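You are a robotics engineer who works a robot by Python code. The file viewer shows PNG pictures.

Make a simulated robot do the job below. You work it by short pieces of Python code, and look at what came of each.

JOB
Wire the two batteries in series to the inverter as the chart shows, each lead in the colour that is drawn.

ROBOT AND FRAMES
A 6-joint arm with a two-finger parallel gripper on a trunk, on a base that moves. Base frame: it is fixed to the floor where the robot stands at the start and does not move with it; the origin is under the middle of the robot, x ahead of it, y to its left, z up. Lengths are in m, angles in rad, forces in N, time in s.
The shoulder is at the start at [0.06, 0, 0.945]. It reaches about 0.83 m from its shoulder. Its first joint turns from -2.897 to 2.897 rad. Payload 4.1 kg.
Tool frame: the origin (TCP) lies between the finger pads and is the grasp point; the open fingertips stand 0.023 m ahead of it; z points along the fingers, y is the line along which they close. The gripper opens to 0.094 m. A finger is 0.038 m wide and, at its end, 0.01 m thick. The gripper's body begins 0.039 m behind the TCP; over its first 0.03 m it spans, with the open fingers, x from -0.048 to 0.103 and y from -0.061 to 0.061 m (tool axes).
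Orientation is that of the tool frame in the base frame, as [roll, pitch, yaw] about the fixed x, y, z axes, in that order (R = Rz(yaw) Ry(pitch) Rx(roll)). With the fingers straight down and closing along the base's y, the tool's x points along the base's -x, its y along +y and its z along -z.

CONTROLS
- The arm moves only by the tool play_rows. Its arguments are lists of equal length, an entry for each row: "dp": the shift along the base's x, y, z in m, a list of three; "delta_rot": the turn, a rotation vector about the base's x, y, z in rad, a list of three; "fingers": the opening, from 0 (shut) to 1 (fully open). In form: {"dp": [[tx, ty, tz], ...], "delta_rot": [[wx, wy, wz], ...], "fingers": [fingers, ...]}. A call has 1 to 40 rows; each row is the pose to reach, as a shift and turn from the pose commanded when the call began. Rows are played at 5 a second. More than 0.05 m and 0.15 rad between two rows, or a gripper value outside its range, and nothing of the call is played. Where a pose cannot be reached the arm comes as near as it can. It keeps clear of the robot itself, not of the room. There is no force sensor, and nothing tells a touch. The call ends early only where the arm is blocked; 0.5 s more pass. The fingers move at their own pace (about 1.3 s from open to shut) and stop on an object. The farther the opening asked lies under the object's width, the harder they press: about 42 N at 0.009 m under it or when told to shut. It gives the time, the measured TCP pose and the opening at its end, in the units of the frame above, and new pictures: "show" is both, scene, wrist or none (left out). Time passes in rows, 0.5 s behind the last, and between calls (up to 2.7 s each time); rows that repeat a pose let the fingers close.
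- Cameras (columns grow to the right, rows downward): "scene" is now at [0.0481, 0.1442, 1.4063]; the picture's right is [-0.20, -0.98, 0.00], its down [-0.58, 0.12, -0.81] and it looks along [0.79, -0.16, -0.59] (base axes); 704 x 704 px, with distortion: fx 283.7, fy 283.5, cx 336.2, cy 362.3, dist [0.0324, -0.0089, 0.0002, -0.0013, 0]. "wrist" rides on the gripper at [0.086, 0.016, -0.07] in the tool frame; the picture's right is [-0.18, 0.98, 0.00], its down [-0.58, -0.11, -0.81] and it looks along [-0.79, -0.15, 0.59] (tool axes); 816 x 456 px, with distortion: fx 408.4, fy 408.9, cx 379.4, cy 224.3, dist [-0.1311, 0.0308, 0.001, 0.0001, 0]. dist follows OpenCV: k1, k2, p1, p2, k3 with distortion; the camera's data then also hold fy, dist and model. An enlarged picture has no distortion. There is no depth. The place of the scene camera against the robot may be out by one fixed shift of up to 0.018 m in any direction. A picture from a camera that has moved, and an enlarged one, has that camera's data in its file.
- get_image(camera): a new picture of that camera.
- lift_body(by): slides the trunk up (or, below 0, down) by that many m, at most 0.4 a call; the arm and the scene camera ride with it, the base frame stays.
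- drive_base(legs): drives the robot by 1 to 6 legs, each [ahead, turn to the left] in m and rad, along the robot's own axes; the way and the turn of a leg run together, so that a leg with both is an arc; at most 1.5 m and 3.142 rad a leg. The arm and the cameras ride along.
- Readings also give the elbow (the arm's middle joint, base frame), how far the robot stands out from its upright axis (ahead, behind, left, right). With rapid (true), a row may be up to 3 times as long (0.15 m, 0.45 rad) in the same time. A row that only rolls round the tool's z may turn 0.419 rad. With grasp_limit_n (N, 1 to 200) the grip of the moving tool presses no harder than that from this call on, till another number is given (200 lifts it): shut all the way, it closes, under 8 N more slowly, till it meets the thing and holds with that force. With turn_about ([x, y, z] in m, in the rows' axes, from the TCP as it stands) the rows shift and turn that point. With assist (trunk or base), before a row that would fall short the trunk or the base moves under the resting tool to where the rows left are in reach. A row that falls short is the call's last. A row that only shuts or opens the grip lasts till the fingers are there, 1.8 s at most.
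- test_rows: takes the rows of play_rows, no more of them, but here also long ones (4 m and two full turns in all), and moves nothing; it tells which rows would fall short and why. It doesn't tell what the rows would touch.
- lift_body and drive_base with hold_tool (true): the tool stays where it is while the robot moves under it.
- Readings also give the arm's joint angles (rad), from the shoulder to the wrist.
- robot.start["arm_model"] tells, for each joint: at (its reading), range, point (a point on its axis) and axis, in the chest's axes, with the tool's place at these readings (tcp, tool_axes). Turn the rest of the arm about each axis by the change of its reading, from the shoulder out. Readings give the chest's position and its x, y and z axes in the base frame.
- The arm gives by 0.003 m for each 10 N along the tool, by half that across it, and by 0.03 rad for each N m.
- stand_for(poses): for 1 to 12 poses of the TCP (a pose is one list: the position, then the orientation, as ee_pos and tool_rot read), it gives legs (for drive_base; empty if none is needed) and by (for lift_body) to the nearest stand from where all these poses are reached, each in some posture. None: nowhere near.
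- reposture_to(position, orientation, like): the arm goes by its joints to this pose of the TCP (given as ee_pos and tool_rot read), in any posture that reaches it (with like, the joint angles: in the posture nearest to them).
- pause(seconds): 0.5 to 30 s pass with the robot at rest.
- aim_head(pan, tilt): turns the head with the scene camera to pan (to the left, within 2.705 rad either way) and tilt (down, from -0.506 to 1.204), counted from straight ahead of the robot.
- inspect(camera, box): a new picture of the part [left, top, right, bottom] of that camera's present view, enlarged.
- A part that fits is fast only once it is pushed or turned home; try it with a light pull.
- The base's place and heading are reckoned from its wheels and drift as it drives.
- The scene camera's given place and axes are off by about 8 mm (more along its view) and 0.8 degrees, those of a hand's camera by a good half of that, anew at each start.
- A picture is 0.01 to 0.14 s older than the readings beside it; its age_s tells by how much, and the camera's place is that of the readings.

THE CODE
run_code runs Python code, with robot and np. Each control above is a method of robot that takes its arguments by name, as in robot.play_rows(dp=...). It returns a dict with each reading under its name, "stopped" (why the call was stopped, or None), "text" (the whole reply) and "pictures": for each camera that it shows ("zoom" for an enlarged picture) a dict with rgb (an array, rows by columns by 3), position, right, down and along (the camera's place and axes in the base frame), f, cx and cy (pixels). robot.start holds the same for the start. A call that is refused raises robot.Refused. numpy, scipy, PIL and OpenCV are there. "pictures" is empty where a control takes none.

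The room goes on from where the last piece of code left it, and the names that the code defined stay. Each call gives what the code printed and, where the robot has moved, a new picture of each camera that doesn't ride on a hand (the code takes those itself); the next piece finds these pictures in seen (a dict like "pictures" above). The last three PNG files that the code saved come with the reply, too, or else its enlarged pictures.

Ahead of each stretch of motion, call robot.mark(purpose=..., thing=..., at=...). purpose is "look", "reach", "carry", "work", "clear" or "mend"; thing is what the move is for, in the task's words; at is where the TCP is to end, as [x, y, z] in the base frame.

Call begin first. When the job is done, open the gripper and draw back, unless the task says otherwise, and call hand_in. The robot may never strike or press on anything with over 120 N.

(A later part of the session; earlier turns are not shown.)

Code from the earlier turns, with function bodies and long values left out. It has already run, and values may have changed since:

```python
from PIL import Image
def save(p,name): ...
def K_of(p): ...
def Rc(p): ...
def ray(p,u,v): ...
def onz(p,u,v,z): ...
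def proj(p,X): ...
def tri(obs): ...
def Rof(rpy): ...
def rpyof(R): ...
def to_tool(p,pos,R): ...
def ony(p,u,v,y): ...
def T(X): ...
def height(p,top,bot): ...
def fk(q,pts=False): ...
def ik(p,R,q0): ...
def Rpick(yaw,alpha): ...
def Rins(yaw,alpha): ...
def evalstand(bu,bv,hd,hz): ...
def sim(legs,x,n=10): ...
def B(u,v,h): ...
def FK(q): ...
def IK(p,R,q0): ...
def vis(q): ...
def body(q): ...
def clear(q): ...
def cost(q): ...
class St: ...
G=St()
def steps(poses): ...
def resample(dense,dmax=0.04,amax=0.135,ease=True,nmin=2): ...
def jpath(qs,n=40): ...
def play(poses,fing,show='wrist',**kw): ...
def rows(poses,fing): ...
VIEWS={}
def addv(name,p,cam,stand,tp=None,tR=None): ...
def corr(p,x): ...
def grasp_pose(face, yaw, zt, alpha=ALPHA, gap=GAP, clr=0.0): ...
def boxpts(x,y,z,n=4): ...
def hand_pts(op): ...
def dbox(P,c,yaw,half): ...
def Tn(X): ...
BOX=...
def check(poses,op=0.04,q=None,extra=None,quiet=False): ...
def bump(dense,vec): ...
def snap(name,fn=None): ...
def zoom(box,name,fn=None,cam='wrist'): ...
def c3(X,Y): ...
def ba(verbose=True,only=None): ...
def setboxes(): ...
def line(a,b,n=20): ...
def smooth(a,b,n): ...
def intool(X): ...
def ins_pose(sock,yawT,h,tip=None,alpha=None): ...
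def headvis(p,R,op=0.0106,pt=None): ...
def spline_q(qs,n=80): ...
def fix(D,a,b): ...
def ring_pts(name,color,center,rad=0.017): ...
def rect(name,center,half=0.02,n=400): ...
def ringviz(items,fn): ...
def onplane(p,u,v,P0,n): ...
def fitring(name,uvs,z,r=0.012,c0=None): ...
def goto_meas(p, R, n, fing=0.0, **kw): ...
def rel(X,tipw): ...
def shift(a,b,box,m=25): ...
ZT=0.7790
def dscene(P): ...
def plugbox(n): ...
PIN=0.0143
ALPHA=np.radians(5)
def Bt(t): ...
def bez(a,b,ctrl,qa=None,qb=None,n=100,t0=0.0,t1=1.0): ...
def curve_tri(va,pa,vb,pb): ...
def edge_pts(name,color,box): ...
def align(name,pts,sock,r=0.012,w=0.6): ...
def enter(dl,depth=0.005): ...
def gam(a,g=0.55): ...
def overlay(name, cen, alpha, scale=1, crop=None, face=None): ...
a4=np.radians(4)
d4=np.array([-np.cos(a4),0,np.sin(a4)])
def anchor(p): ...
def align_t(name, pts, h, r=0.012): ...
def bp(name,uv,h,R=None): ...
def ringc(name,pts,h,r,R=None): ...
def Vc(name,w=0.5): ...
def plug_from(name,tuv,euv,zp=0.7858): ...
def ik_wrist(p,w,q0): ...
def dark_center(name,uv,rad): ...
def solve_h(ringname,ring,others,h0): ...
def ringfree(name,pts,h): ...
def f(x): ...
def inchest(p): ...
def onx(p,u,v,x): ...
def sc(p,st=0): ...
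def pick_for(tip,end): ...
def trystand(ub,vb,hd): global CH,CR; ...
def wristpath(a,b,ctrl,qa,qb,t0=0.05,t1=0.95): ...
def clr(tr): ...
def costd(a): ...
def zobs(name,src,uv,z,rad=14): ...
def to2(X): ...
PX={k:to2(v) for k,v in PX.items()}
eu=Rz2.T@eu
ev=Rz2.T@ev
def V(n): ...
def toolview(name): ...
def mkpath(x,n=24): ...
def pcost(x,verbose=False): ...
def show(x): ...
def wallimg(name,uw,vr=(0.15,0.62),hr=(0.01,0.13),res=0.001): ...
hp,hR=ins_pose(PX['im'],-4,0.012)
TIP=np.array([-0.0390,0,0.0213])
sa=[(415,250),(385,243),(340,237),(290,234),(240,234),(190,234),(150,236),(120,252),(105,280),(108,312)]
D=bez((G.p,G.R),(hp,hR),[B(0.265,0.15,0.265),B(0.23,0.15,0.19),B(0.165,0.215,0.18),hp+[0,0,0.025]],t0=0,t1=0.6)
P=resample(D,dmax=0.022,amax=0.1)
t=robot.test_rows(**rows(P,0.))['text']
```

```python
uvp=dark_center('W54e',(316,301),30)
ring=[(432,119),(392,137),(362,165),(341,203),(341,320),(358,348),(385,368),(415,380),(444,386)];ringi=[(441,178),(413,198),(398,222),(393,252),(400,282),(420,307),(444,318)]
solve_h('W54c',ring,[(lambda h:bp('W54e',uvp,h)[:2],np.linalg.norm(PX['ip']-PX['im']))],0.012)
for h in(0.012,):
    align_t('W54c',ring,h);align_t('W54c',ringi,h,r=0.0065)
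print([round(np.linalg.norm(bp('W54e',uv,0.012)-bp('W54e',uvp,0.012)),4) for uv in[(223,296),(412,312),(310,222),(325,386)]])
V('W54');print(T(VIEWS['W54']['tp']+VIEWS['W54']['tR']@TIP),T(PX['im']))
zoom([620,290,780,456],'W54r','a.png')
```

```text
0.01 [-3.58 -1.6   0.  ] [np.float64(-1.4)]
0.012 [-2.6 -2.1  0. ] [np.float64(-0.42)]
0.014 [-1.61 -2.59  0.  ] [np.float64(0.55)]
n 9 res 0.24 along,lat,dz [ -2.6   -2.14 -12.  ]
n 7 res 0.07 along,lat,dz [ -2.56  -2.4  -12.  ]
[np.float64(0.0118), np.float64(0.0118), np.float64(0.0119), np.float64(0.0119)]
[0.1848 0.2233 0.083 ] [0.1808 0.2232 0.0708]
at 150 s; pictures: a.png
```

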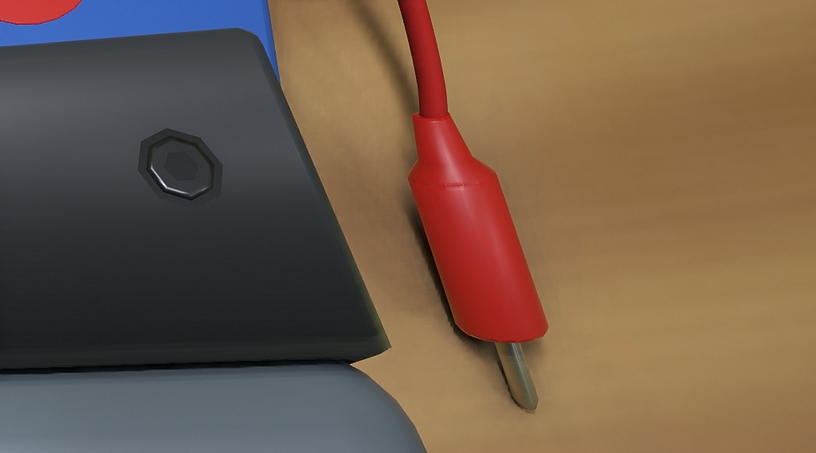

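```python
dl=align_t('W54c',ring,0.0126)
robot.mark(purpose='work',thing='black plug into inverter -',at=(G.p+dl-[0,0,0.014]).tolist())
p1=G.p+dl*[.9,1,0]
r=play([(p1-[0,0,z],G.R) for z in(0.003,0.007,0.010)],0.0,show='none')
zoom([340,215,420,285],'W55c');zoom([460,150,700,300],'W55e')
Image.fromarray(np.concatenate([overlay('W55c',TIP+d4*0.0025,a4,1,None,TIP-d4*PIN),VIEWS['W55e']['rgb']],0)).save('a.png')
print(T(VIEWS['W55c']['tp']+VIEWS['W55c']['tR']@TIP))
```

```text
n 9 res 0.26 along,lat,dz [ -2.3   -2.29 -12.6 ]
t 150.9 stopped None T [0.1622 0.226  0.1148] err mm [ 0.7 -1.   1.1] rot [-0.003  0.001  0.001] open 0.0105 q [ 1.79  1.18  0.    2.29  1.63  1.5  -0.33] chest [0.6684, 0.3044, 1.1528]
[0.1807 0.225  0.0741]
at 151 s; pictures: scene, a.png
```

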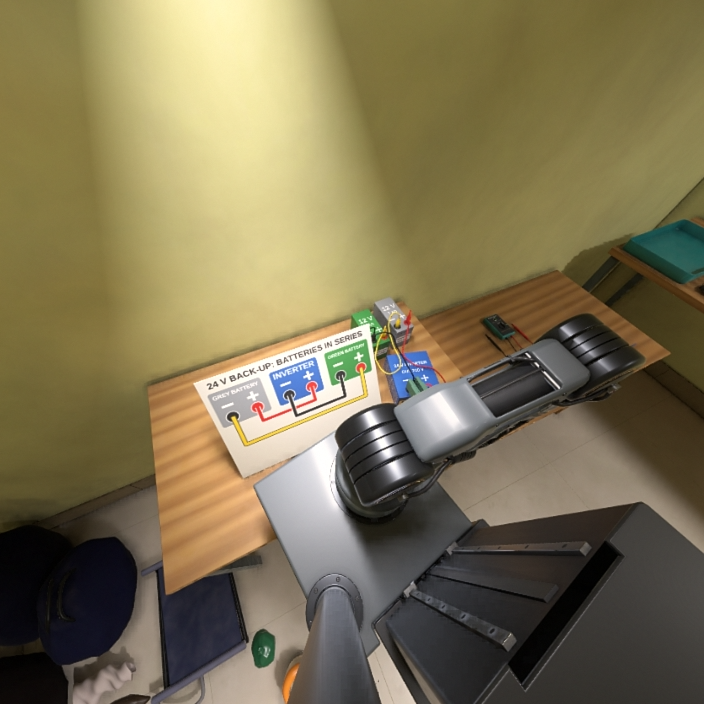

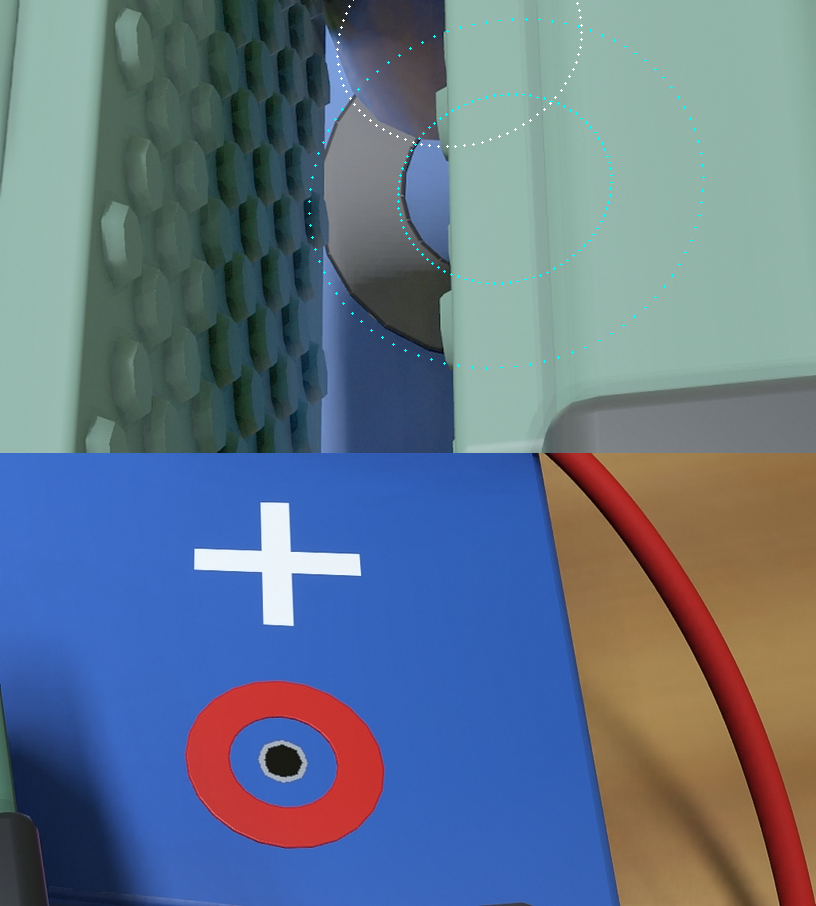

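```python
TIP=np.array([-0.0390,0,0.02145])
uvp=dark_center('W55e',(283,308),30)
ring=[(354,96),(335,125),(324,152),(324,246),(335,272),(350,296),(385,328),(415,344),(443,353)];ringi=[(420,140),(408,163),(403,195),(409,222),(428,249),(449,265)]
solve_h('W55c',ring,[(lambda h:bp('W55e',uvp,h)[:2],np.linalg.norm(PX['ip']-PX['im']))],0.003)
dl=0.5*(align_t('W55c',ring,0.0032)+align_t('W55c',ringi,0.0032,r=0.0065))
```

```text
0.001 [-0.56  0.83  0.  ] [np.float64(-1.06)]
0.003 [0.49 0.39 0.  ] [np.float64(-0.07)]
0.005 [ 1.54 -0.06  0.  ] [np.float64(0.92)]
n 9 res 0.07 along,lat,dz [ 0.59  0.33 -3.2 ]
n 6 res 0.04 along,lat,dz [ 0.48  0.24 -3.2 ]
at 151 s; pictures: none, as the robot has not moved
```

```python
p1=G.p+dl*[1,1,0]
r=play([(p1-[0,0,z],G.R) for z in(0.0007,0.0025,0.0047,0.0067)],0.0,show='none')
zoom([340,215,420,285],'W56c');Image.fromarray(overlay('W56c',TIP-d4*0.0035,a4,1,None,TIP-d4*PIN)).save('a.png')
print(T(VIEWS['W56c']['tp']+VIEWS['W56c']['tR']@TIP))
```

```text
t 152.1 stopped None T [0.1632 0.2266 0.1087] err mm [ 1.3 -0.1  1.7] rot [-0.001  0.003  0.001] open 0.0105 q [ 1.79  1.19  0.    2.28  1.63  1.5  -0.33] chest [0.6683, 0.3046, 1.1528]
[0.1816 0.2256 0.0679]
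at 152 s; pictures: scene, a.png
```

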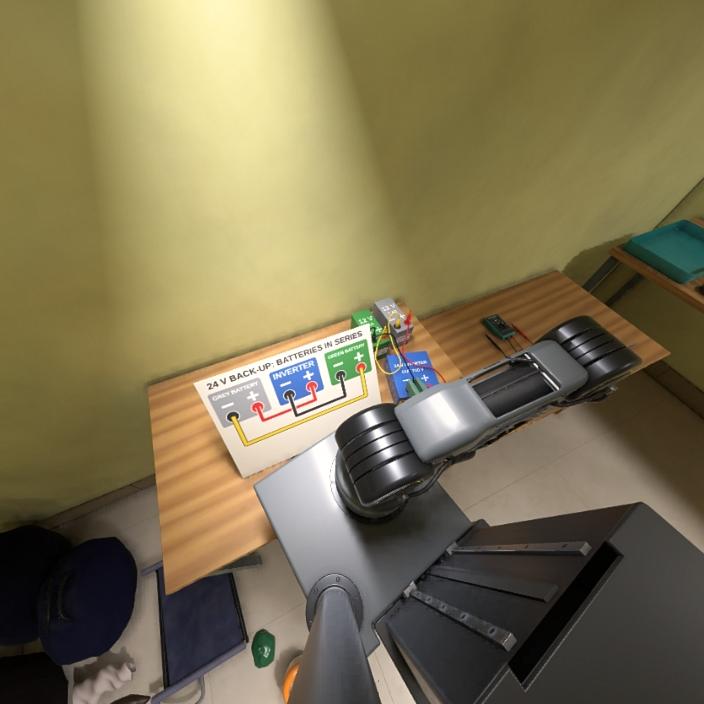

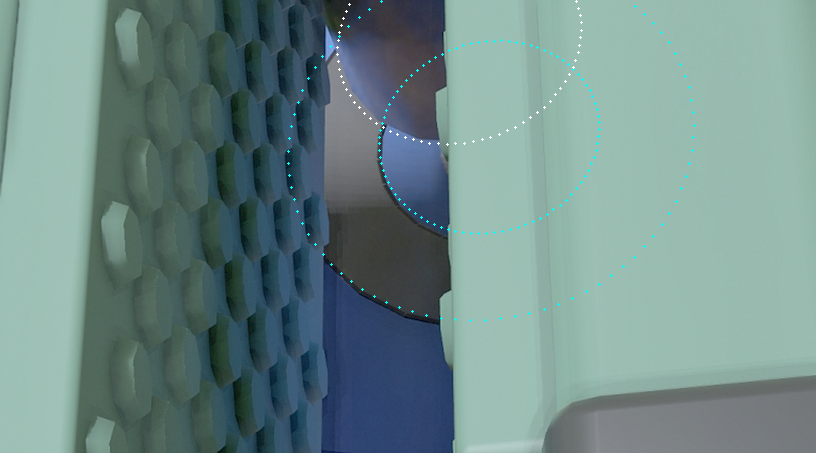

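```python
r=play([(G.p-[0,0,z],G.R) for z in(0.003,0.007,0.011,0.0147,0.0174)],0.0,show='none')
zoom([340,200,420,270],'W57c');snap('W57','b.png')
Image.fromarray(overlay('W57c',TIP-d4*PIN,a4,1,None,None)).save('a.png');print(T(VIEWS['W57c']['tp']+VIEWS['W57c']['tR']@TIP))
```

```text
t 153.3 stopped None T [0.1612 0.2265 0.0984] err mm [-0.7  0.1  8.8] rot [-0.008 -0.017 -0.002] open 0.0105 q [ 1.79  1.25  0.    2.24  1.62  1.52 -0.34] chest [0.6695, 0.3065, 1.1536]
[0.1812 0.2245 0.058 ]
at 153 s; pictures: scene, b.png, a.png
```

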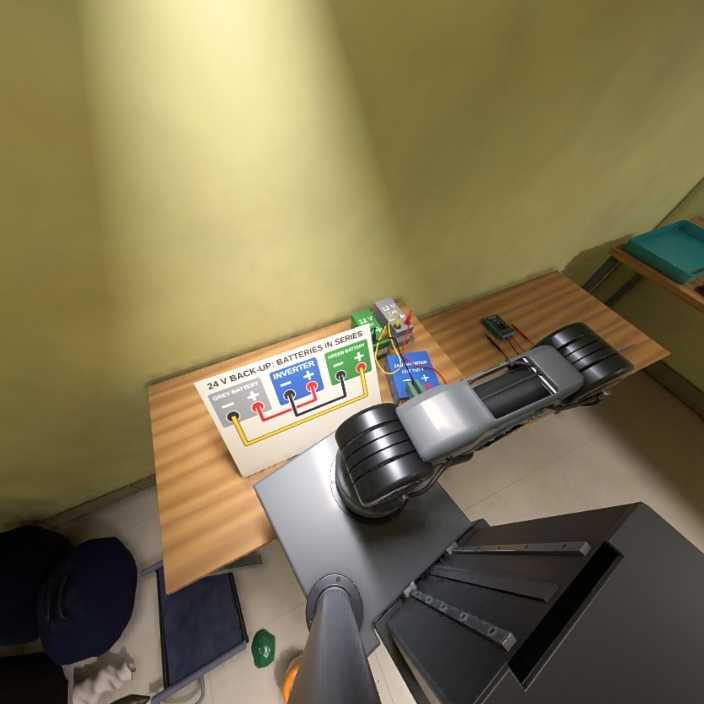

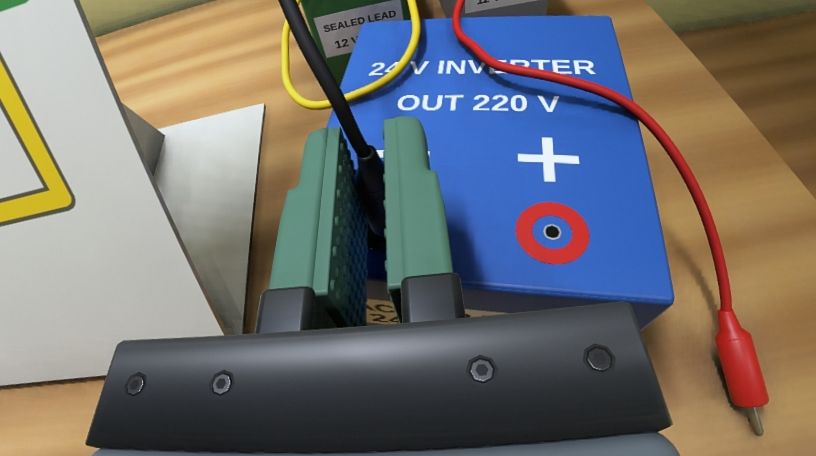

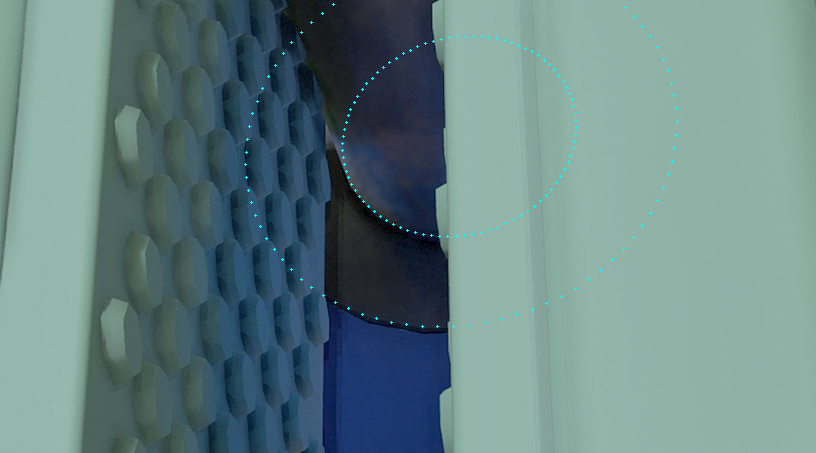

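```python
r=play([(G.p+[0,0,z],G.R) for z in(0.0035,0.007,0.0093)],0.0,show='none')
zoom([340,200,420,270],'W58c')
Image.fromarray(np.concatenate([gam(VIEWS['W57c']['rgb'],.45)[120:390,250:550],gam(VIEWS['W58c']['rgb'],.45)[120:390,250:550]],1)).resize((1200,540)).save('a.png');print(T(VIEWS['W58c']['tp']+VIEWS['W58c']['tR']@TIP))
zoom([650,280,810,450],'W58r','b.png')
X,e=tri([(V('S41'),634,662),(V('W37a'),82,268),(V('S37'),578,617),(V('W54r'),530,407)]);print(T(X),np.round(e,4));r1tip=X
X,e=tri([(V('S41'),593,582),(V('W37a'),226,339),(V('S37'),543,536),(V('W54r'),432,117)]);print(T(X),np.round(e,4));r1end=X
d=r1tip-r1end;print(np.linalg.norm(d),np.degrees(np.arcsin(d[2]/np.linalg.norm(d))),np.degrees(np.arctan2(d@ev,d@eu)))
```

```text
t 154.3 stopped None T [0.1629 0.2254 0.0987] err mm [ 0.8 -1.3 -0.2] rot [0.    0.007 0.002] open 0.0105 q [ 1.79  1.23  0.    2.25  1.63  1.49 -0.34] chest [0.6684, 0.3037, 1.1518]
[0.1806 0.2241 0.0579]
[0.0956 0.0922 0.0036] [0.0005 0.0015 0.002  0.0022]
[0.1414 0.0953 0.0239] [0.0012 0.0009 0.0015 0.0023]
0.05020622805483954 -23.800214090223463 -176.04558692821234
at 154 s; pictures: scene, a.png, b.png
```

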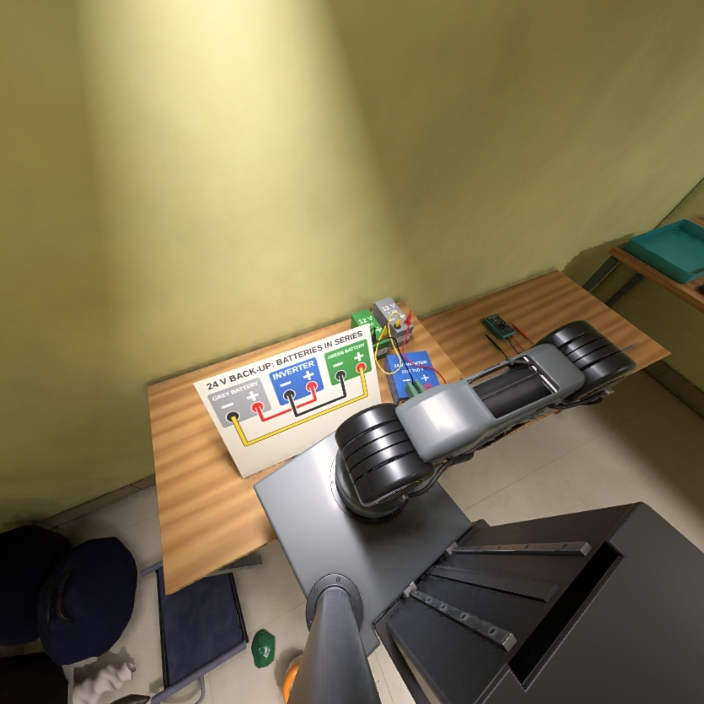

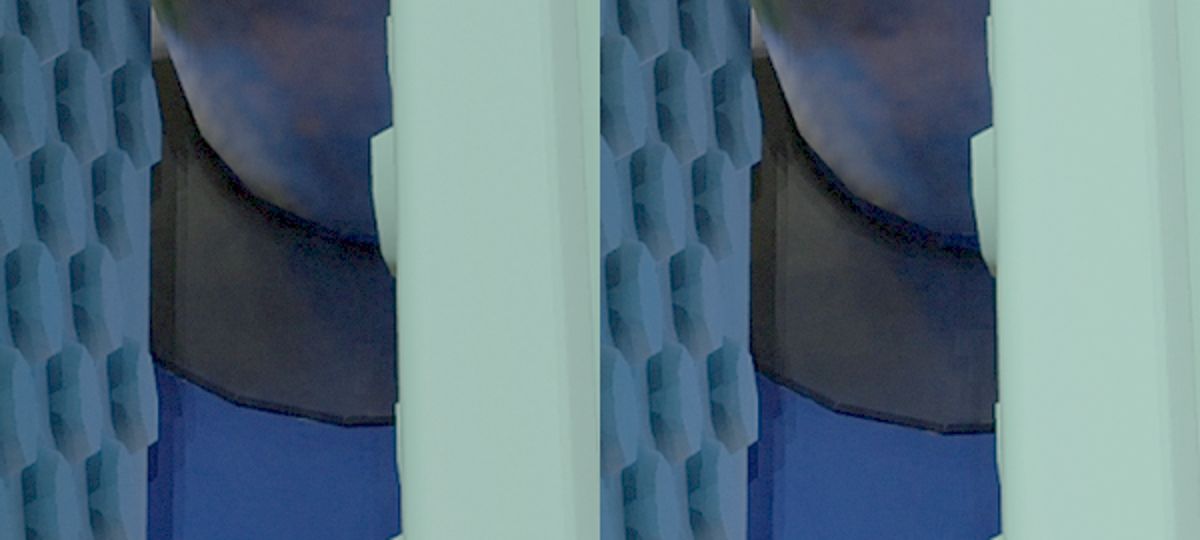

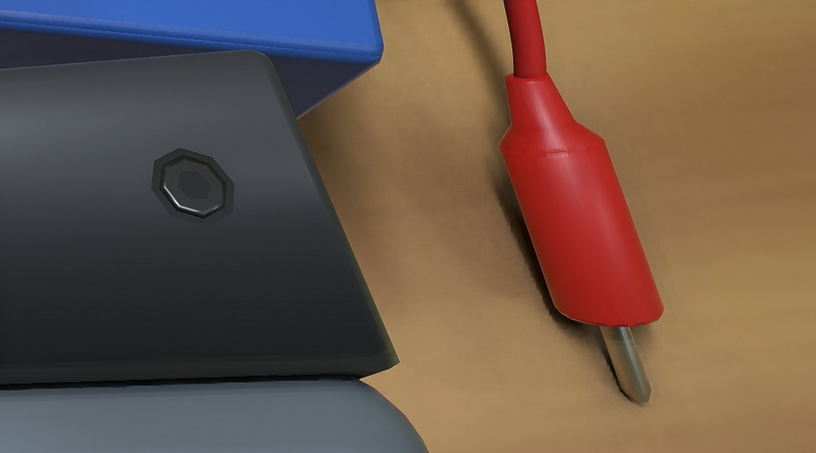

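```python
plugbox('im');BOX['arch_i']=([0.21,0.235,0.15],0,[0.04,0.02,0.05])
def tilted_grasp(tip,d,tipz=0.0200,alpha=ALPHA):
    d=d/np.linalg.norm(d);y=np.cross([0,0,-1.],-d);y/=np.linalg.norm(y);n=np.cross(-d,y)
    z=n*np.cos(alpha)+d*np.sin(alpha);x=np.cross(y,z);R=np.stack([x,y,z],1)
    return tip-R@np.array([-0.0395,0,tipz]),R
tip=r1tip+ev*0.001;tip[2]=ZT+0.0022
gp_,gR=tilted_grasp(tip,d);qg,e=IK(gp_,gR,[1.4,1.0,0,2,0.9,0.5,0.8]);print(T(gp_),qg,e,gR[:,2]);check([(gp_,gR)],op=0.028,q=qg)
hp=gp_-gR[:,2]*0.045;qh,e=IK(hp,gR,qg);print(qh)
hz=G.R[:,2]*[1,1,0];hz/=np.linalg.norm(hz)
D=bez((G.p,G.R),(hp,gR),[G.p-hz*0.07+[0,0,0.005],B(0.09,0.19,0.14),hp-gR[:,2]*0.06],t0=0.2,t1=0.92)
P=resample(D,dmax=0.025,amax=0.12);Q,_=check(P,op=0.028)
for i,(p,R) in enumerate(P):
    o=check([(p,R)],op=0.028,q=Q[i],quiet=True)[1];print(i,T(p).round(3),Q[i].round(2),{k[0][0]+k[1]:round(v[0]*1000) for k,v in o.items() if v[0]<0.04})
print(robot.test_rows(**rows(P+[(gp_,gR)],0.3))['text'])
```

```text
[0.1264 0.0953 0.0339] [1.5592 0.9636 0.     1.9671 1.1092 0.3649 0.6211] 8.860703724455614e-09 [ 0.3201 -0.0374 -0.9466]
rows 1 step [0.151 1.163] ikerr 0.0 maxdq [0.23 0.26 0.   0.29 0.52 1.13 0.96] qmin [1.56 0.96 0.   1.97 1.11 0.36 0.62] qmax [1.56 0.96 0.   1.97 1.11 0.36 0.62]
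{('fing', 'table'): (6, 0), ('fing', 'inv'): (11, 0), ('hand', 'inv'): (11, 0)}
[1.5969 0.8317 0.     2.035  0.9486 0.4058 0.7548]
rows 14 step [0.02  0.117] ikerr 0.0 maxdq [0.08 0.1  0.   0.05 0.15 0.11 0.19] qmin [ 1.6   0.74  0.    2.03  0.92  0.41 -0.34] qmax [1.98 1.23 0.   2.3  1.59 1.48 0.78]
{('fing', 'arch_i'): (-9, 0), ('fing', 'plug_im'): (5, 0), ('fing', 'inv'): (9, 0), ('hand', 'inv'): (35, 0), ('fing', 'table'): (49, 13)}
0 [0.153 0.227 0.1  ] [ 1.83  1.23  0.    2.25  1.59  1.48 -0.34] {'finv': 9, 'fplug_im': 5, 'farch_i': -9, 'hinv': 35}
1 [0.135 0.225 0.103] [ 1.91  1.22  0.    2.25  1.52  1.46 -0.32] {'finv': 12, 'fplug_im': 16, 'farch_i': 8}
2 [0.118 0.217 0.109] [ 1.97  1.15  0.    2.26  1.46  1.4  -0.28] {'finv': 22, 'fplug_im': 32, 'farch_i': 26}
3 [0.108 0.207 0.114] [ 1.98  1.06  0.    2.29  1.45  1.29 -0.22] {'finv': 30, 'fplug_im': 40, 'farch_i': 34}
4 [0.102 0.194 0.119] [ 1.97  0.97  0.    2.3   1.45  1.18 -0.15] {'finv': 36, 'farch_i': 39}
5 [0.098 0.18  0.122] [ 1.94  0.89  0.    2.29  1.44  1.08 -0.07] {'finv': 39}
6 [0.096 0.166 0.123] [1.9  0.83 0.   2.28 1.42 0.97 0.01] {}
7 [0.096 0.151 0.123] [1.86 0.78 0.   2.26 1.39 0.86 0.11] {}
8 [0.097 0.136 0.12 ] [1.81 0.75 0.   2.22 1.34 0.76 0.22] {}
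9 [0.098 0.122 0.116] [1.75 0.74 0.   2.18 1.26 0.65 0.34] {'finv': 36}
10 [0.101 0.109 0.108] [1.7  0.75 0.   2.13 1.15 0.55 0.5 ] {'finv': 29}
11 [0.105 0.1   0.098] [1.64 0.77 0.   2.09 0.99 0.46 0.69] {'finv': 21}
12 [0.109 0.095 0.085] [1.6  0.81 0.   2.05 0.92 0.41 0.78] {'finv': 20}
13 [0.112 0.094 0.076] [1.6  0.83 0.   2.03 0.95 0.41 0.75] {'finv': 18}
every row is in reach
at 154 s; pictures: scene
```

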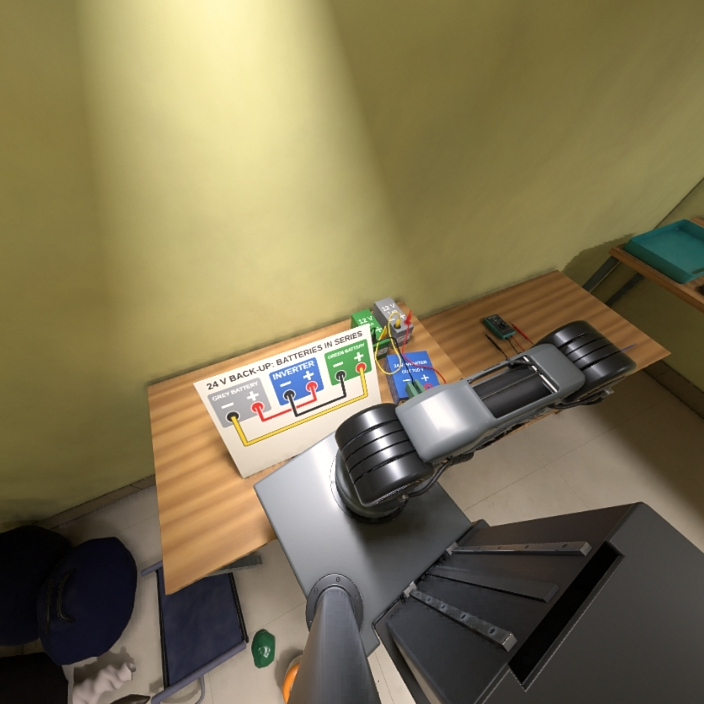

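```python
robot.mark(purpose='clear',thing='black plug in inverter -',at=P[2][0].tolist())
pn=(G.p-[0,0,0.0007],G.R)
r=play([pn,pn]+P[:3],[0.25]*2+[0.28]*3,show='none');snap('W59','a.png')
robot.mark(purpose='reach',thing='red lead, second plug',at=gp_.tolist())
r=play(P[3:],0.3,show='none');snap('W60','b.png');zoom([270,20,560,200],'W60a','c.png')
```

```text
t 156.6 stopped None T [0.1176 0.217  0.109 ] err mm [-0.1 -0.4 -0.3] rot [ 0.003 -0.001 -0.001] open 0.0265 q [ 1.98  1.15  0.    2.26  1.46  1.4  -0.27] chest [0.6683, 0.3039, 1.1522]
t 159.2 stopped None T [0.1133 0.0934 0.0776] err mm [ 1.1 -1.2  1.1] rot [-0.003 -0.005 -0.001] open 0.0283 q [1.6  0.83 0.   2.04 0.95 0.41 0.75] chest [0.6682, 0.3041, 1.1522]
at 159 s; pictures: scene, a.png, b.png, c.png
```

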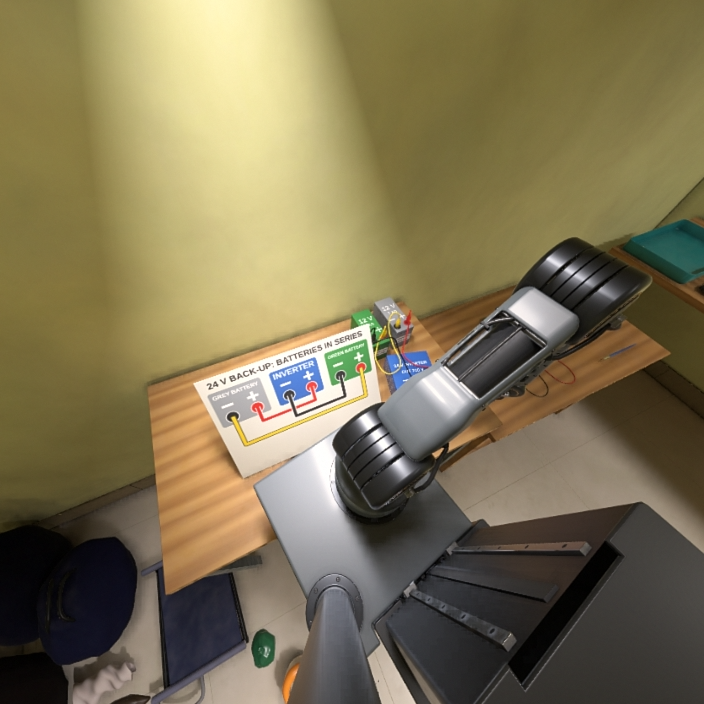

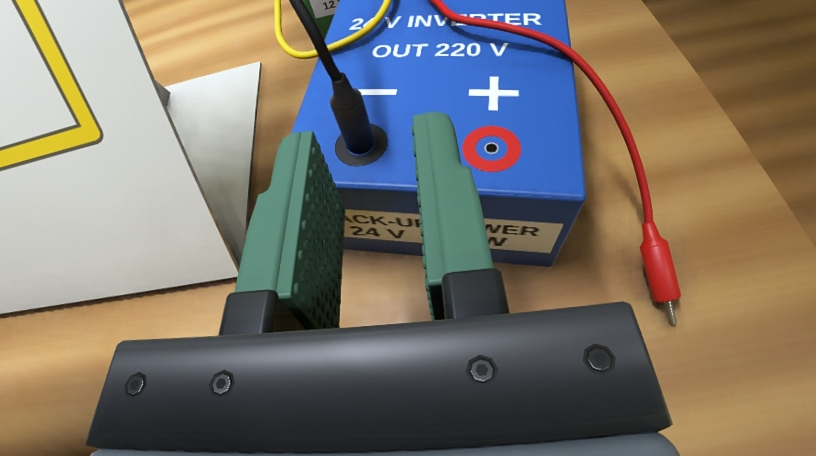

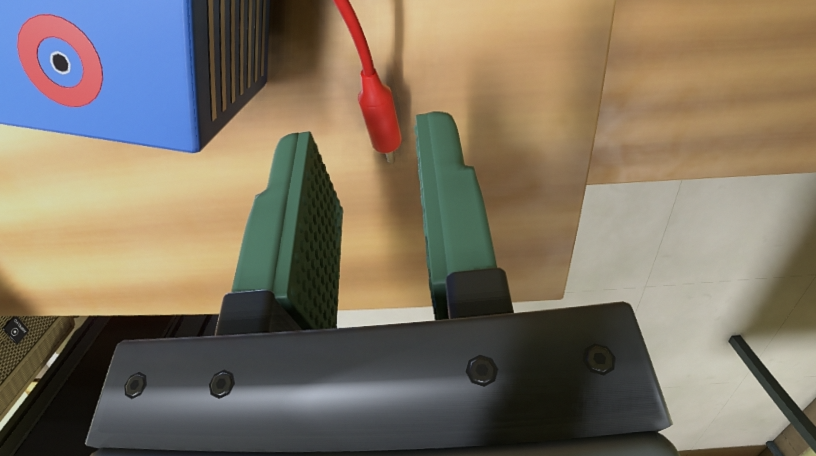

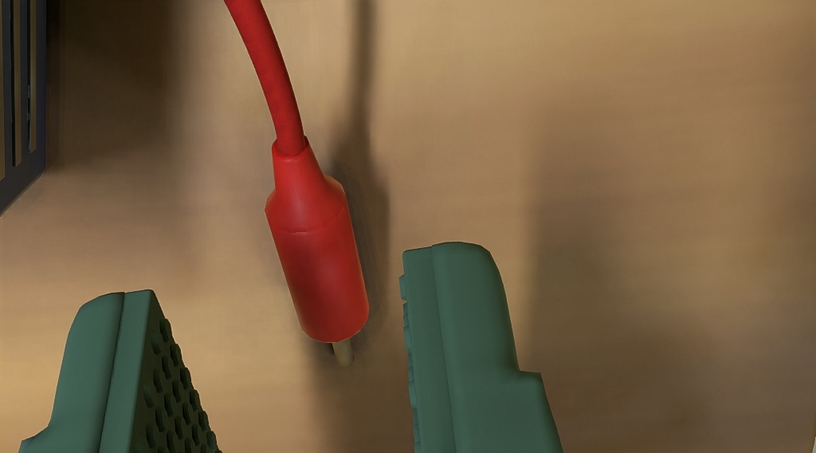

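```python
vv=Vc('W60a',0.5)
tip,e=tri([(vv,345.5,363),(vv,345.5,363),(V('W58r'),642,400),(V('W54r'),530,407),(V('W59'),673,323)]);print(T(tip),np.round(e,4))
end,e=tri([(vv,290,145),(vv,290,145),(V('W58r'),528,77),(V('W54r'),432,118),(V('W59'),649,224)]);print(T(end),np.round(e,4))
d=tip-end;print(np.linalg.norm(d),np.degrees(np.arcsin(d[2]/np.linalg.norm(d))),np.degrees(np.arctan2(d@ev,d@eu)))
gp_,gR=tilted_grasp(tip,d);off=0.5*(VIEWS['W60a']['tp']-G.p);print(off)
P=smooth((G.p,G.R),(gp_-off,gR),6);_,o=check(P,op=0.028)
if min(v[0] for v in o.values())>0.003:
    r=play(P,0.29,show='none');zoom([270,60,520,280],'W61a')
    Image.fromarray(np.concatenate([VIEWS['W28a']['rgb'],VIEWS['W61a']['rgb']],0)).save('a.png')
```

```text
[0.0964 0.0928 0.0034] [0.0005 0.0005 0.0011 0.0011 0.001 ]
[0.142  0.0961 0.0237] [0.0003 0.0003 0.0007 0.0013 0.0003]
0.050059224197186 -23.94933044123463 -175.8217006320591
[ 0.0005 -0.0006  0.0005]
rows 6 step [0.011 0.001] ikerr 0.0 maxdq [0.01 0.03 0.   0.02 0.04 0.01 0.03] qmin [1.56 0.84 0.   1.97 0.96 0.37 0.62] qmax [1.59 0.96 0.   2.03 1.11 0.4  0.75]
{('fing', 'table'): (7, 5), ('fing', 'inv'): (11, 5), ('hand', 'inv'): (12, 5)}
t 160.9 stopped None T [0.127  0.0954 0.0348] err mm [ 0.5 -0.2  0.2] rot [ 0.    -0.001  0.004] open 0.0272 q [1.56 0.96 0.   1.97 1.09 0.37 0.63] chest [0.6682, 0.3039, 1.1522]
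at 161 s; pictures: scene, a.png
```

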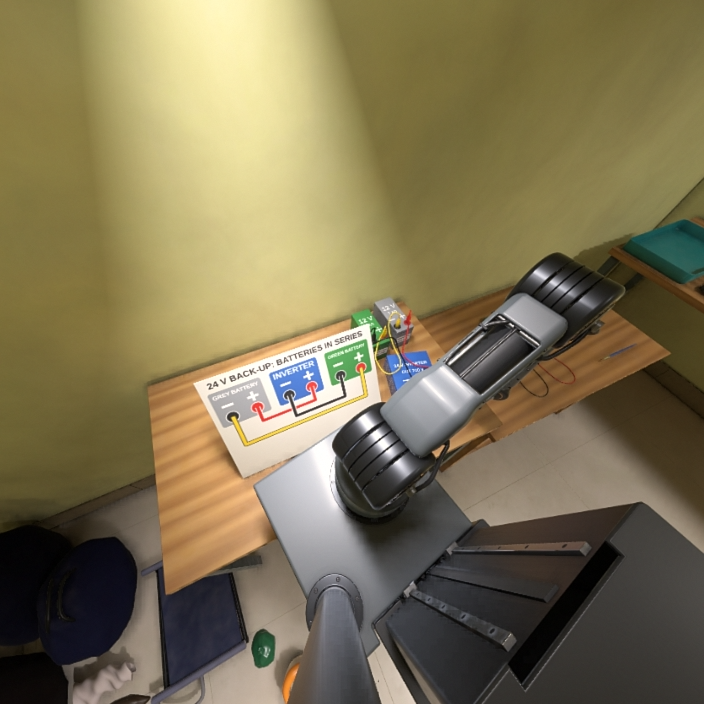

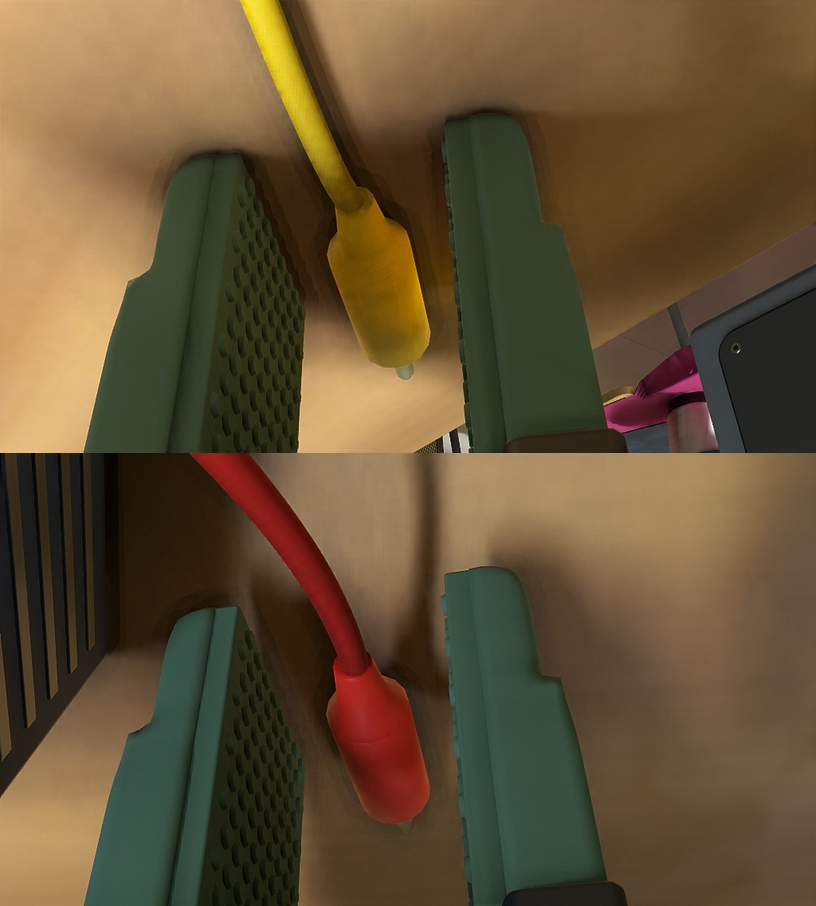

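```python
r=play([(G.p,G.R)],[0.0],show='none');zoom([340,200,420,270],'W62c');zoom([250,130,530,320],'W62a')
TIP=np.array([-0.0395,0,0.0207])
Image.fromarray(overlay('W62c',TIP,a4,1,None,TIP-d4*PIN)).save('a.png')
Image.fromarray(np.concatenate([gam(VIEWS[n]['rgb'],0.7)[0:300,290:440] for n in('W6a','W18a','W31a','W52a','W62a')],1)).resize((1500,600),Image.LANCZOS).save('b.png')
```

```text
t 161.6 stopped None T [0.1271 0.0953 0.0346] err mm [ 0.5 -0.3 -0. ] rot [ 0.    -0.001  0.004] open 0.0107 q [1.56 0.96 0.   1.97 1.09 0.37 0.63] chest [0.6682, 0.3039, 1.1522]
at 162 s; pictures: scene, a.png, b.png
```

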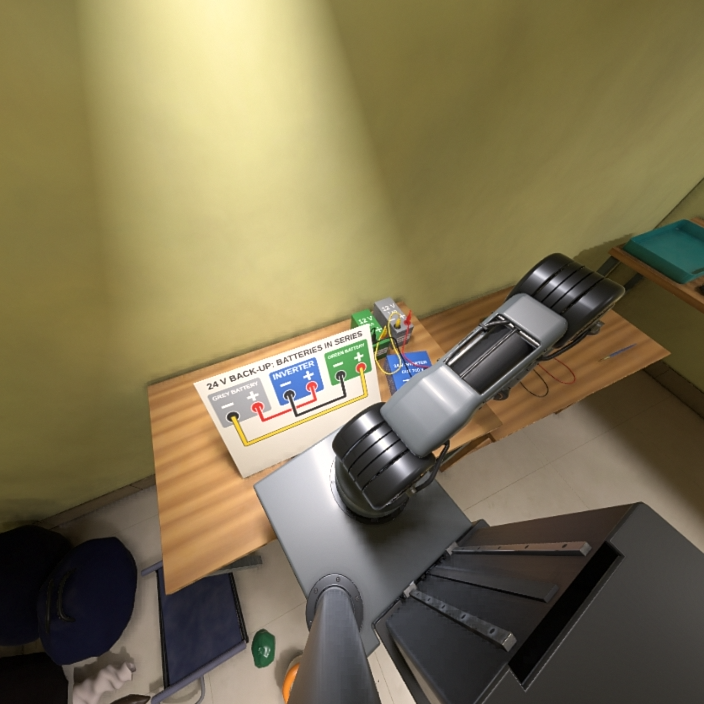

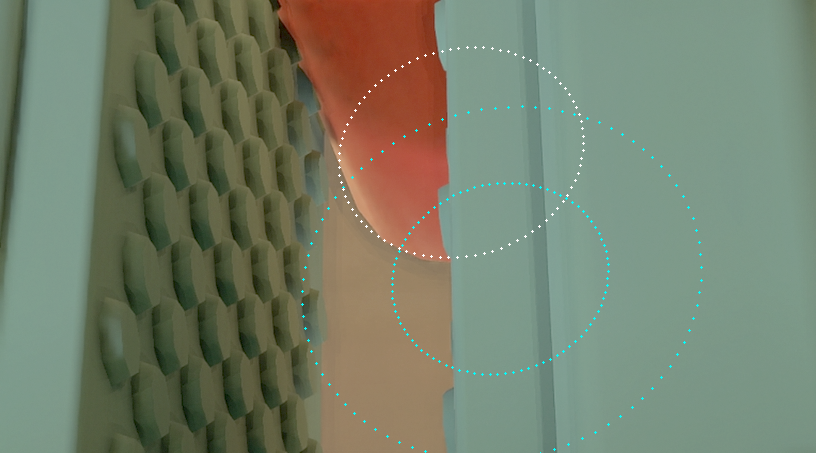

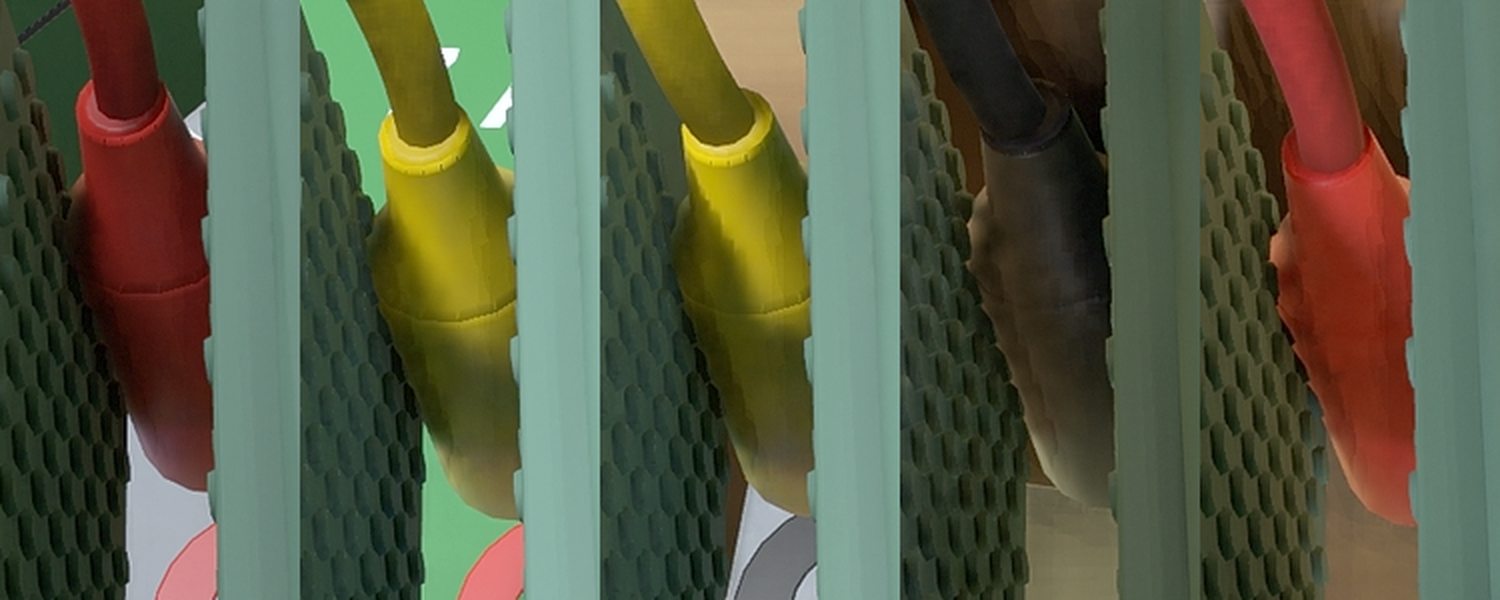

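```python
print(PX, TIP, ALPHA, PIN, G.p, G.mp, T(G.p))
print(BOX)
```

```text
{'nm': array([1.0527, 0.0199, 0.8749]), 'np': array([ 1.046 , -0.0169,  0.8745]), 'gp': array([ 1.0481, -0.1176,  0.8746]), 'gm': array([ 1.0535, -0.0803,  0.8745]), 'im': array([0.865 , 0.031 , 0.8498]), 'ip': array([ 0.8403, -0.0195,  0.8498]), 'ibl': array([0.9958, 0.0076, 0.8495]), 'ifr0': array([ 0.8031, -0.0424,  0.7845]), 'foot': array([1.0469, 0.0872, 0.7823]), 'chbr': array([0.8581, 0.1219, 0.7826]), 'chtr': array([1.0071, 0.0953, 1.0447]), 'r2tip': array([ 0.688 , -0.1232,  0.7861]), 'r1tip': array([ 0.7586, -0.1277,  0.7861]), 'y1tip': array([0.8401, 0.2478, 0.7864]), 'y2tip': array([0.7713, 0.2583, 0.7862]), 'tfr': array([ 0.6463, -0.1552,  0.7796]), 'tbr': array([ 1.1931, -0.254 ,  0.7792]), 'ifr': array([ 0.8059, -0.0421,  0.8497]), 'ibr': array([ 0.9395, -0.1079,  0.8497]), 'r2end': array([ 0.6849, -0.0709,  0.7864]), 'gx': array([ 1.0803, -0.124 ,  0.8743]), 'nx': array([ 1.0771, -0.0225,  0.8746]), 'b1tip': array([1.2084, 0.1727, 0.7863]), 'b2tip': array([1.1465, 0.2049, 0.7863]), 'chtl': array([1.084 , 0.5088, 1.0445]), 'chbl': array([0.9359, 0.5366, 0.7808]), 'tbl': array([1.3585, 0.667 , 0.7817])} [-0.0395  0.      0.0207] 0.08726646259971647 0.0143 [ 0.7882 -0.0845  0.8136] [ 0.7887 -0.0848  0.8136] [0.1265 0.0956 0.0346]
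{'inv': ([np.float64(0.22498429731830136), np.float64(0.18280169113129746), 0.035], -0.27, [0.0745, 0.0645, 0.035]), 'green': ([np.float64(0.41854921799899797), np.float64(0.22887466258009895), 0.0475], 0, [0.0755, 0.0325, 0.0475]), 'grey': ([np.float64(0.43911621115217186), np.float64(0.12990784245210094), 0.0475], 0, [0.0755, 0.0325, 0.0475]), 'wall': ([0.668, 0.4, 0.3], 0, [0.1, 2, 1]), 'foot': ([0.253, 0.528, 0.0], 0, [0.096, 0.216, 0.004]), 'plug_gp': ([np.float64(0.3888556619076775), np.float64(0.11104437147140868), np.float64(0.11679884599988431)], 0, [0.007, 0.007, 0.021]), 'plug_np': ([np.float64(0.3675205236138595), np.float64(0.20965308623196063), np.float64(0.11618654370703428)], 0, [0.007, 0.007, 0.021]), 'plug_gm': ([np.float64(0.38635689836701276), np.float64(0.14847589157701302), np.float64(0.1167001718043481)], 0, [0.007, 0.007, 0.021]), 'fin1': ([0.27, 0.394, 0.06], 0, [0.07, 0.003, 0.06]), 'fin2': ([0.27, 0.65, 0.06], 0, [0.07, 0.003, 0.06]), 'plate': ([np.float64(-0.03211900493178661), np.float64(0.5077481773343647), np.float64(0.1717999999999999)], np.float64(0.1822134046062248), [0.14, 0.152, 0.037]), 'arch_g': ([0.36, 0.15, 0.135], 0, [0.04, 0.05, 0.045]), 'arch_n': ([0.335, 0.238, 0.13], 0, [0.04, 0.03, 0.033]), 'plug_nm': ([np.float64(0.3672750413647707), np.float64(0.24691711508211311), np.float64(0.11688418614033878)], 0, [0.007, 0.007, 0.021]), 'arch_b': ([0.37, 0.27, 0.135], 0, [0.025, 0.035, 0.047]), 'plug_im': ([np.float64(0.18075565327595194), np.float64(0.2232026882790324), np.float64(0.09176959923947002)], 0, [0.007, 0.007, 0.021]), 'arch_i': ([0.21, 0.235, 0.15], 0, [0.04, 0.02, 0.05])}
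at 162 s; pictures: none, as the robot has not moved
```

```python
p=snap('W70','w70.png')
s=robot.get_image(camera='scene')['pictures']['scene'];save(s,'s70.png')
print(d4,a4)
```

```text
[-0.9976  0.      0.0698] 0.06981317007977318
at 162 s; pictures: w70.png, s70.png
```

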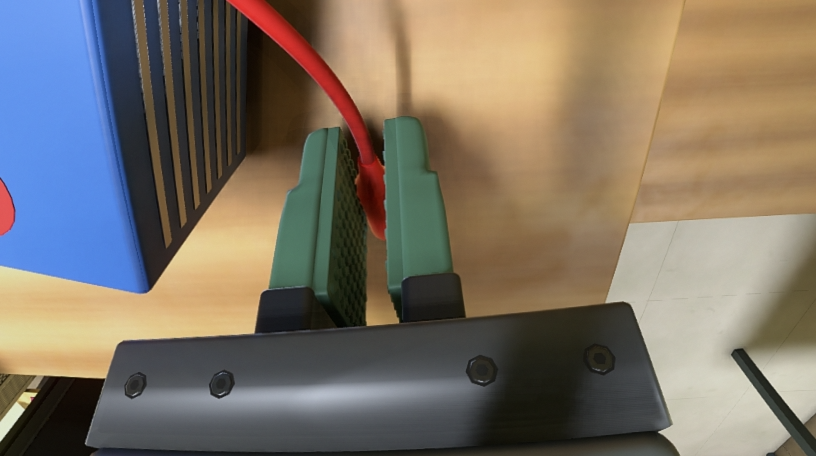

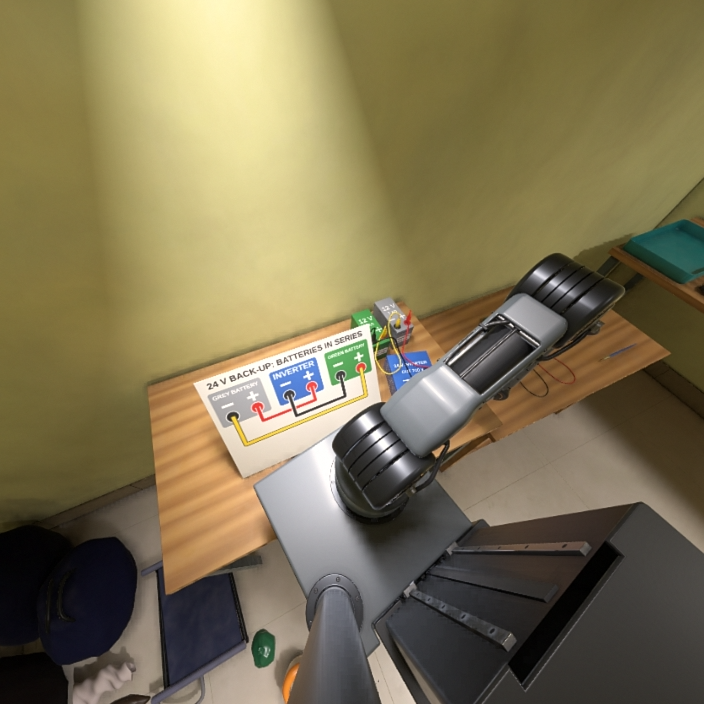

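```python
TIP=np.array([-0.0395,0,0.0204])
print('R now',G.R.round(2), 'in table', [ (T(G.p+G.R[:,k])-T(G.p)).round(2) for k in range(3)])
for yaw in(-10,-4,0,5,10,15):
    hp,hR=ins_pose(PX['ip']+ev*0.0015,yaw,0.012)
    D=bez((G.p,G.R),(hp,hR),[G.p-G.R[:,2]*0.08,B(0.11,0.12,0.15),hp+[0,0,0.04]],t0=0.12,t1=0.9)
    P=resample(D,dmax=0.022,amax=0.11)
    print(yaw,T(hp)); Q,o=check(P,op=0.012,extra=[TIP]);print(Q[-1].round(2))
```

```text
R now [[ 0.94 -0.11  0.32]
 [-0.11 -0.99 -0.04]
 [ 0.32  0.   -0.95]] in table [array([0.94, 0.07, 0.32]), array([ 0.07, -1.  ,  0.  ]), array([ 0.32,  0.02, -0.95])]
-10 [0.1492 0.1735 0.1239]
rows 15 step [0.015 0.104] ikerr 0.0 maxdq [0.05 0.08 0.   0.03 0.14 0.11 0.17] qmin [ 1.57  0.83  0.    1.98  1.05  0.37 -0.21] qmax [1.86 1.13 0.   2.26 1.68 1.51 0.66]
{('fing', 'table'): (9, 0), ('fing', 'inv'): (13, 14), ('hand', 'inv'): (19, 0), ('fing', 'arch_i'): (23, 14), ('fing', 'plug_im'): (28, 14), ('hand', 'arch_i'): (46, 14)}
[ 1.83  1.13  0.    2.22  1.68  1.51 -0.21]
-4 [0.1489 0.1717 0.1239]
rows 15 step [0.015 0.103] ikerr 0.0 maxdq [0.05 0.07 0.   0.03 0.12 0.1  0.15] qmin [ 1.57  0.84  0.    1.98  1.05  0.37 -0.15] qmax [1.86 1.12 0.   2.2  1.57 1.48 0.67]
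{('fing', 'table'): (9, 0), ('fing', 'inv'): (13, 14), ('hand', 'inv'): (19, 0), ('fing', 'arch_i'): (25, 14), ('fing', 'plug_im'): (30, 14)}
[ 1.83  1.12  0.    2.17  1.57  1.48 -0.15]
0 [0.1489 0.1706 0.1239]
rows 15 step [0.015 0.102] ikerr 0.0 maxdq [0.05 0.07 0.   0.03 0.11 0.1  0.14] qmin [ 1.57  0.85  0.    1.98  1.05  0.37 -0.11] qmax [1.86 1.12 0.   2.16 1.5  1.48 0.67]
{('fing', 'table'): (9, 0), ('fing', 'inv'): (13, 14), ('hand', 'inv'): (19, 0), ('fing', 'arch_i'): (27, 14), ('fing', 'plug_im'): (30, 14)}
[ 1.83  1.12  0.    2.13  1.5   1.48 -0.11]
5 [0.149  0.1691 0.1239]
rows 15 step [0.015 0.102] ikerr 0.0 maxdq [0.05 0.07 0.   0.03 0.09 0.1  0.13] qmin [ 1.57  0.85  0.    1.98  1.05  0.37 -0.06] qmax [1.85 1.12 0.   2.12 1.42 1.48 0.67]
{('fing', 'table'): (9, 0), ('fing', 'inv'): (13, 14), ('hand', 'inv'): (19, 0), ('fing', 'arch_i'): (28, 14), ('fing', 'plug_im'): (30, 14)}
[ 1.82  1.12  0.    2.08  1.42  1.47 -0.06]
10 [0.1492 0.1676 0.1239]
rows 15 step [0.015 0.102] ikerr 0.0 maxdq [0.05 0.07 0.   0.03 0.08 0.11 0.12] qmin [ 1.57  0.86  0.    1.98  1.05  0.37 -0.01] qmax [1.84 1.13 0.   2.07 1.34 1.48 0.67]
{('fing', 'table'): (9, 0), ('fing', 'inv'): (13, 14), ('hand', 'inv'): (19, 0), ('fing', 'arch_i'): (27, 14), ('fing', 'plug_im'): (30, 14)}
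[ 1.81  1.13  0.    2.02  1.34  1.48 -0.01]
15 [0.1495 0.1662 0.1239]
rows 15 step [0.015 0.103] ikerr 0.0 maxdq [0.05 0.06 0.   0.03 0.06 0.11 0.11] qmin [1.57 0.87 0.   1.97 1.05 0.37 0.04] qmax [1.83 1.13 0.   2.03 1.26 1.5  0.66]
{('fing', 'table'): (9, 0), ('fing', 'inv'): (13, 14), ('hand', 'inv'): (19, 0), ('fing', 'arch_i'): (27, 14), ('fing', 'plug_im'): (30, 14)}
[1.8  1.13 0.   1.97 1.26 1.49 0.04]
at 162 s; pictures: none, as the robot has not moved
```

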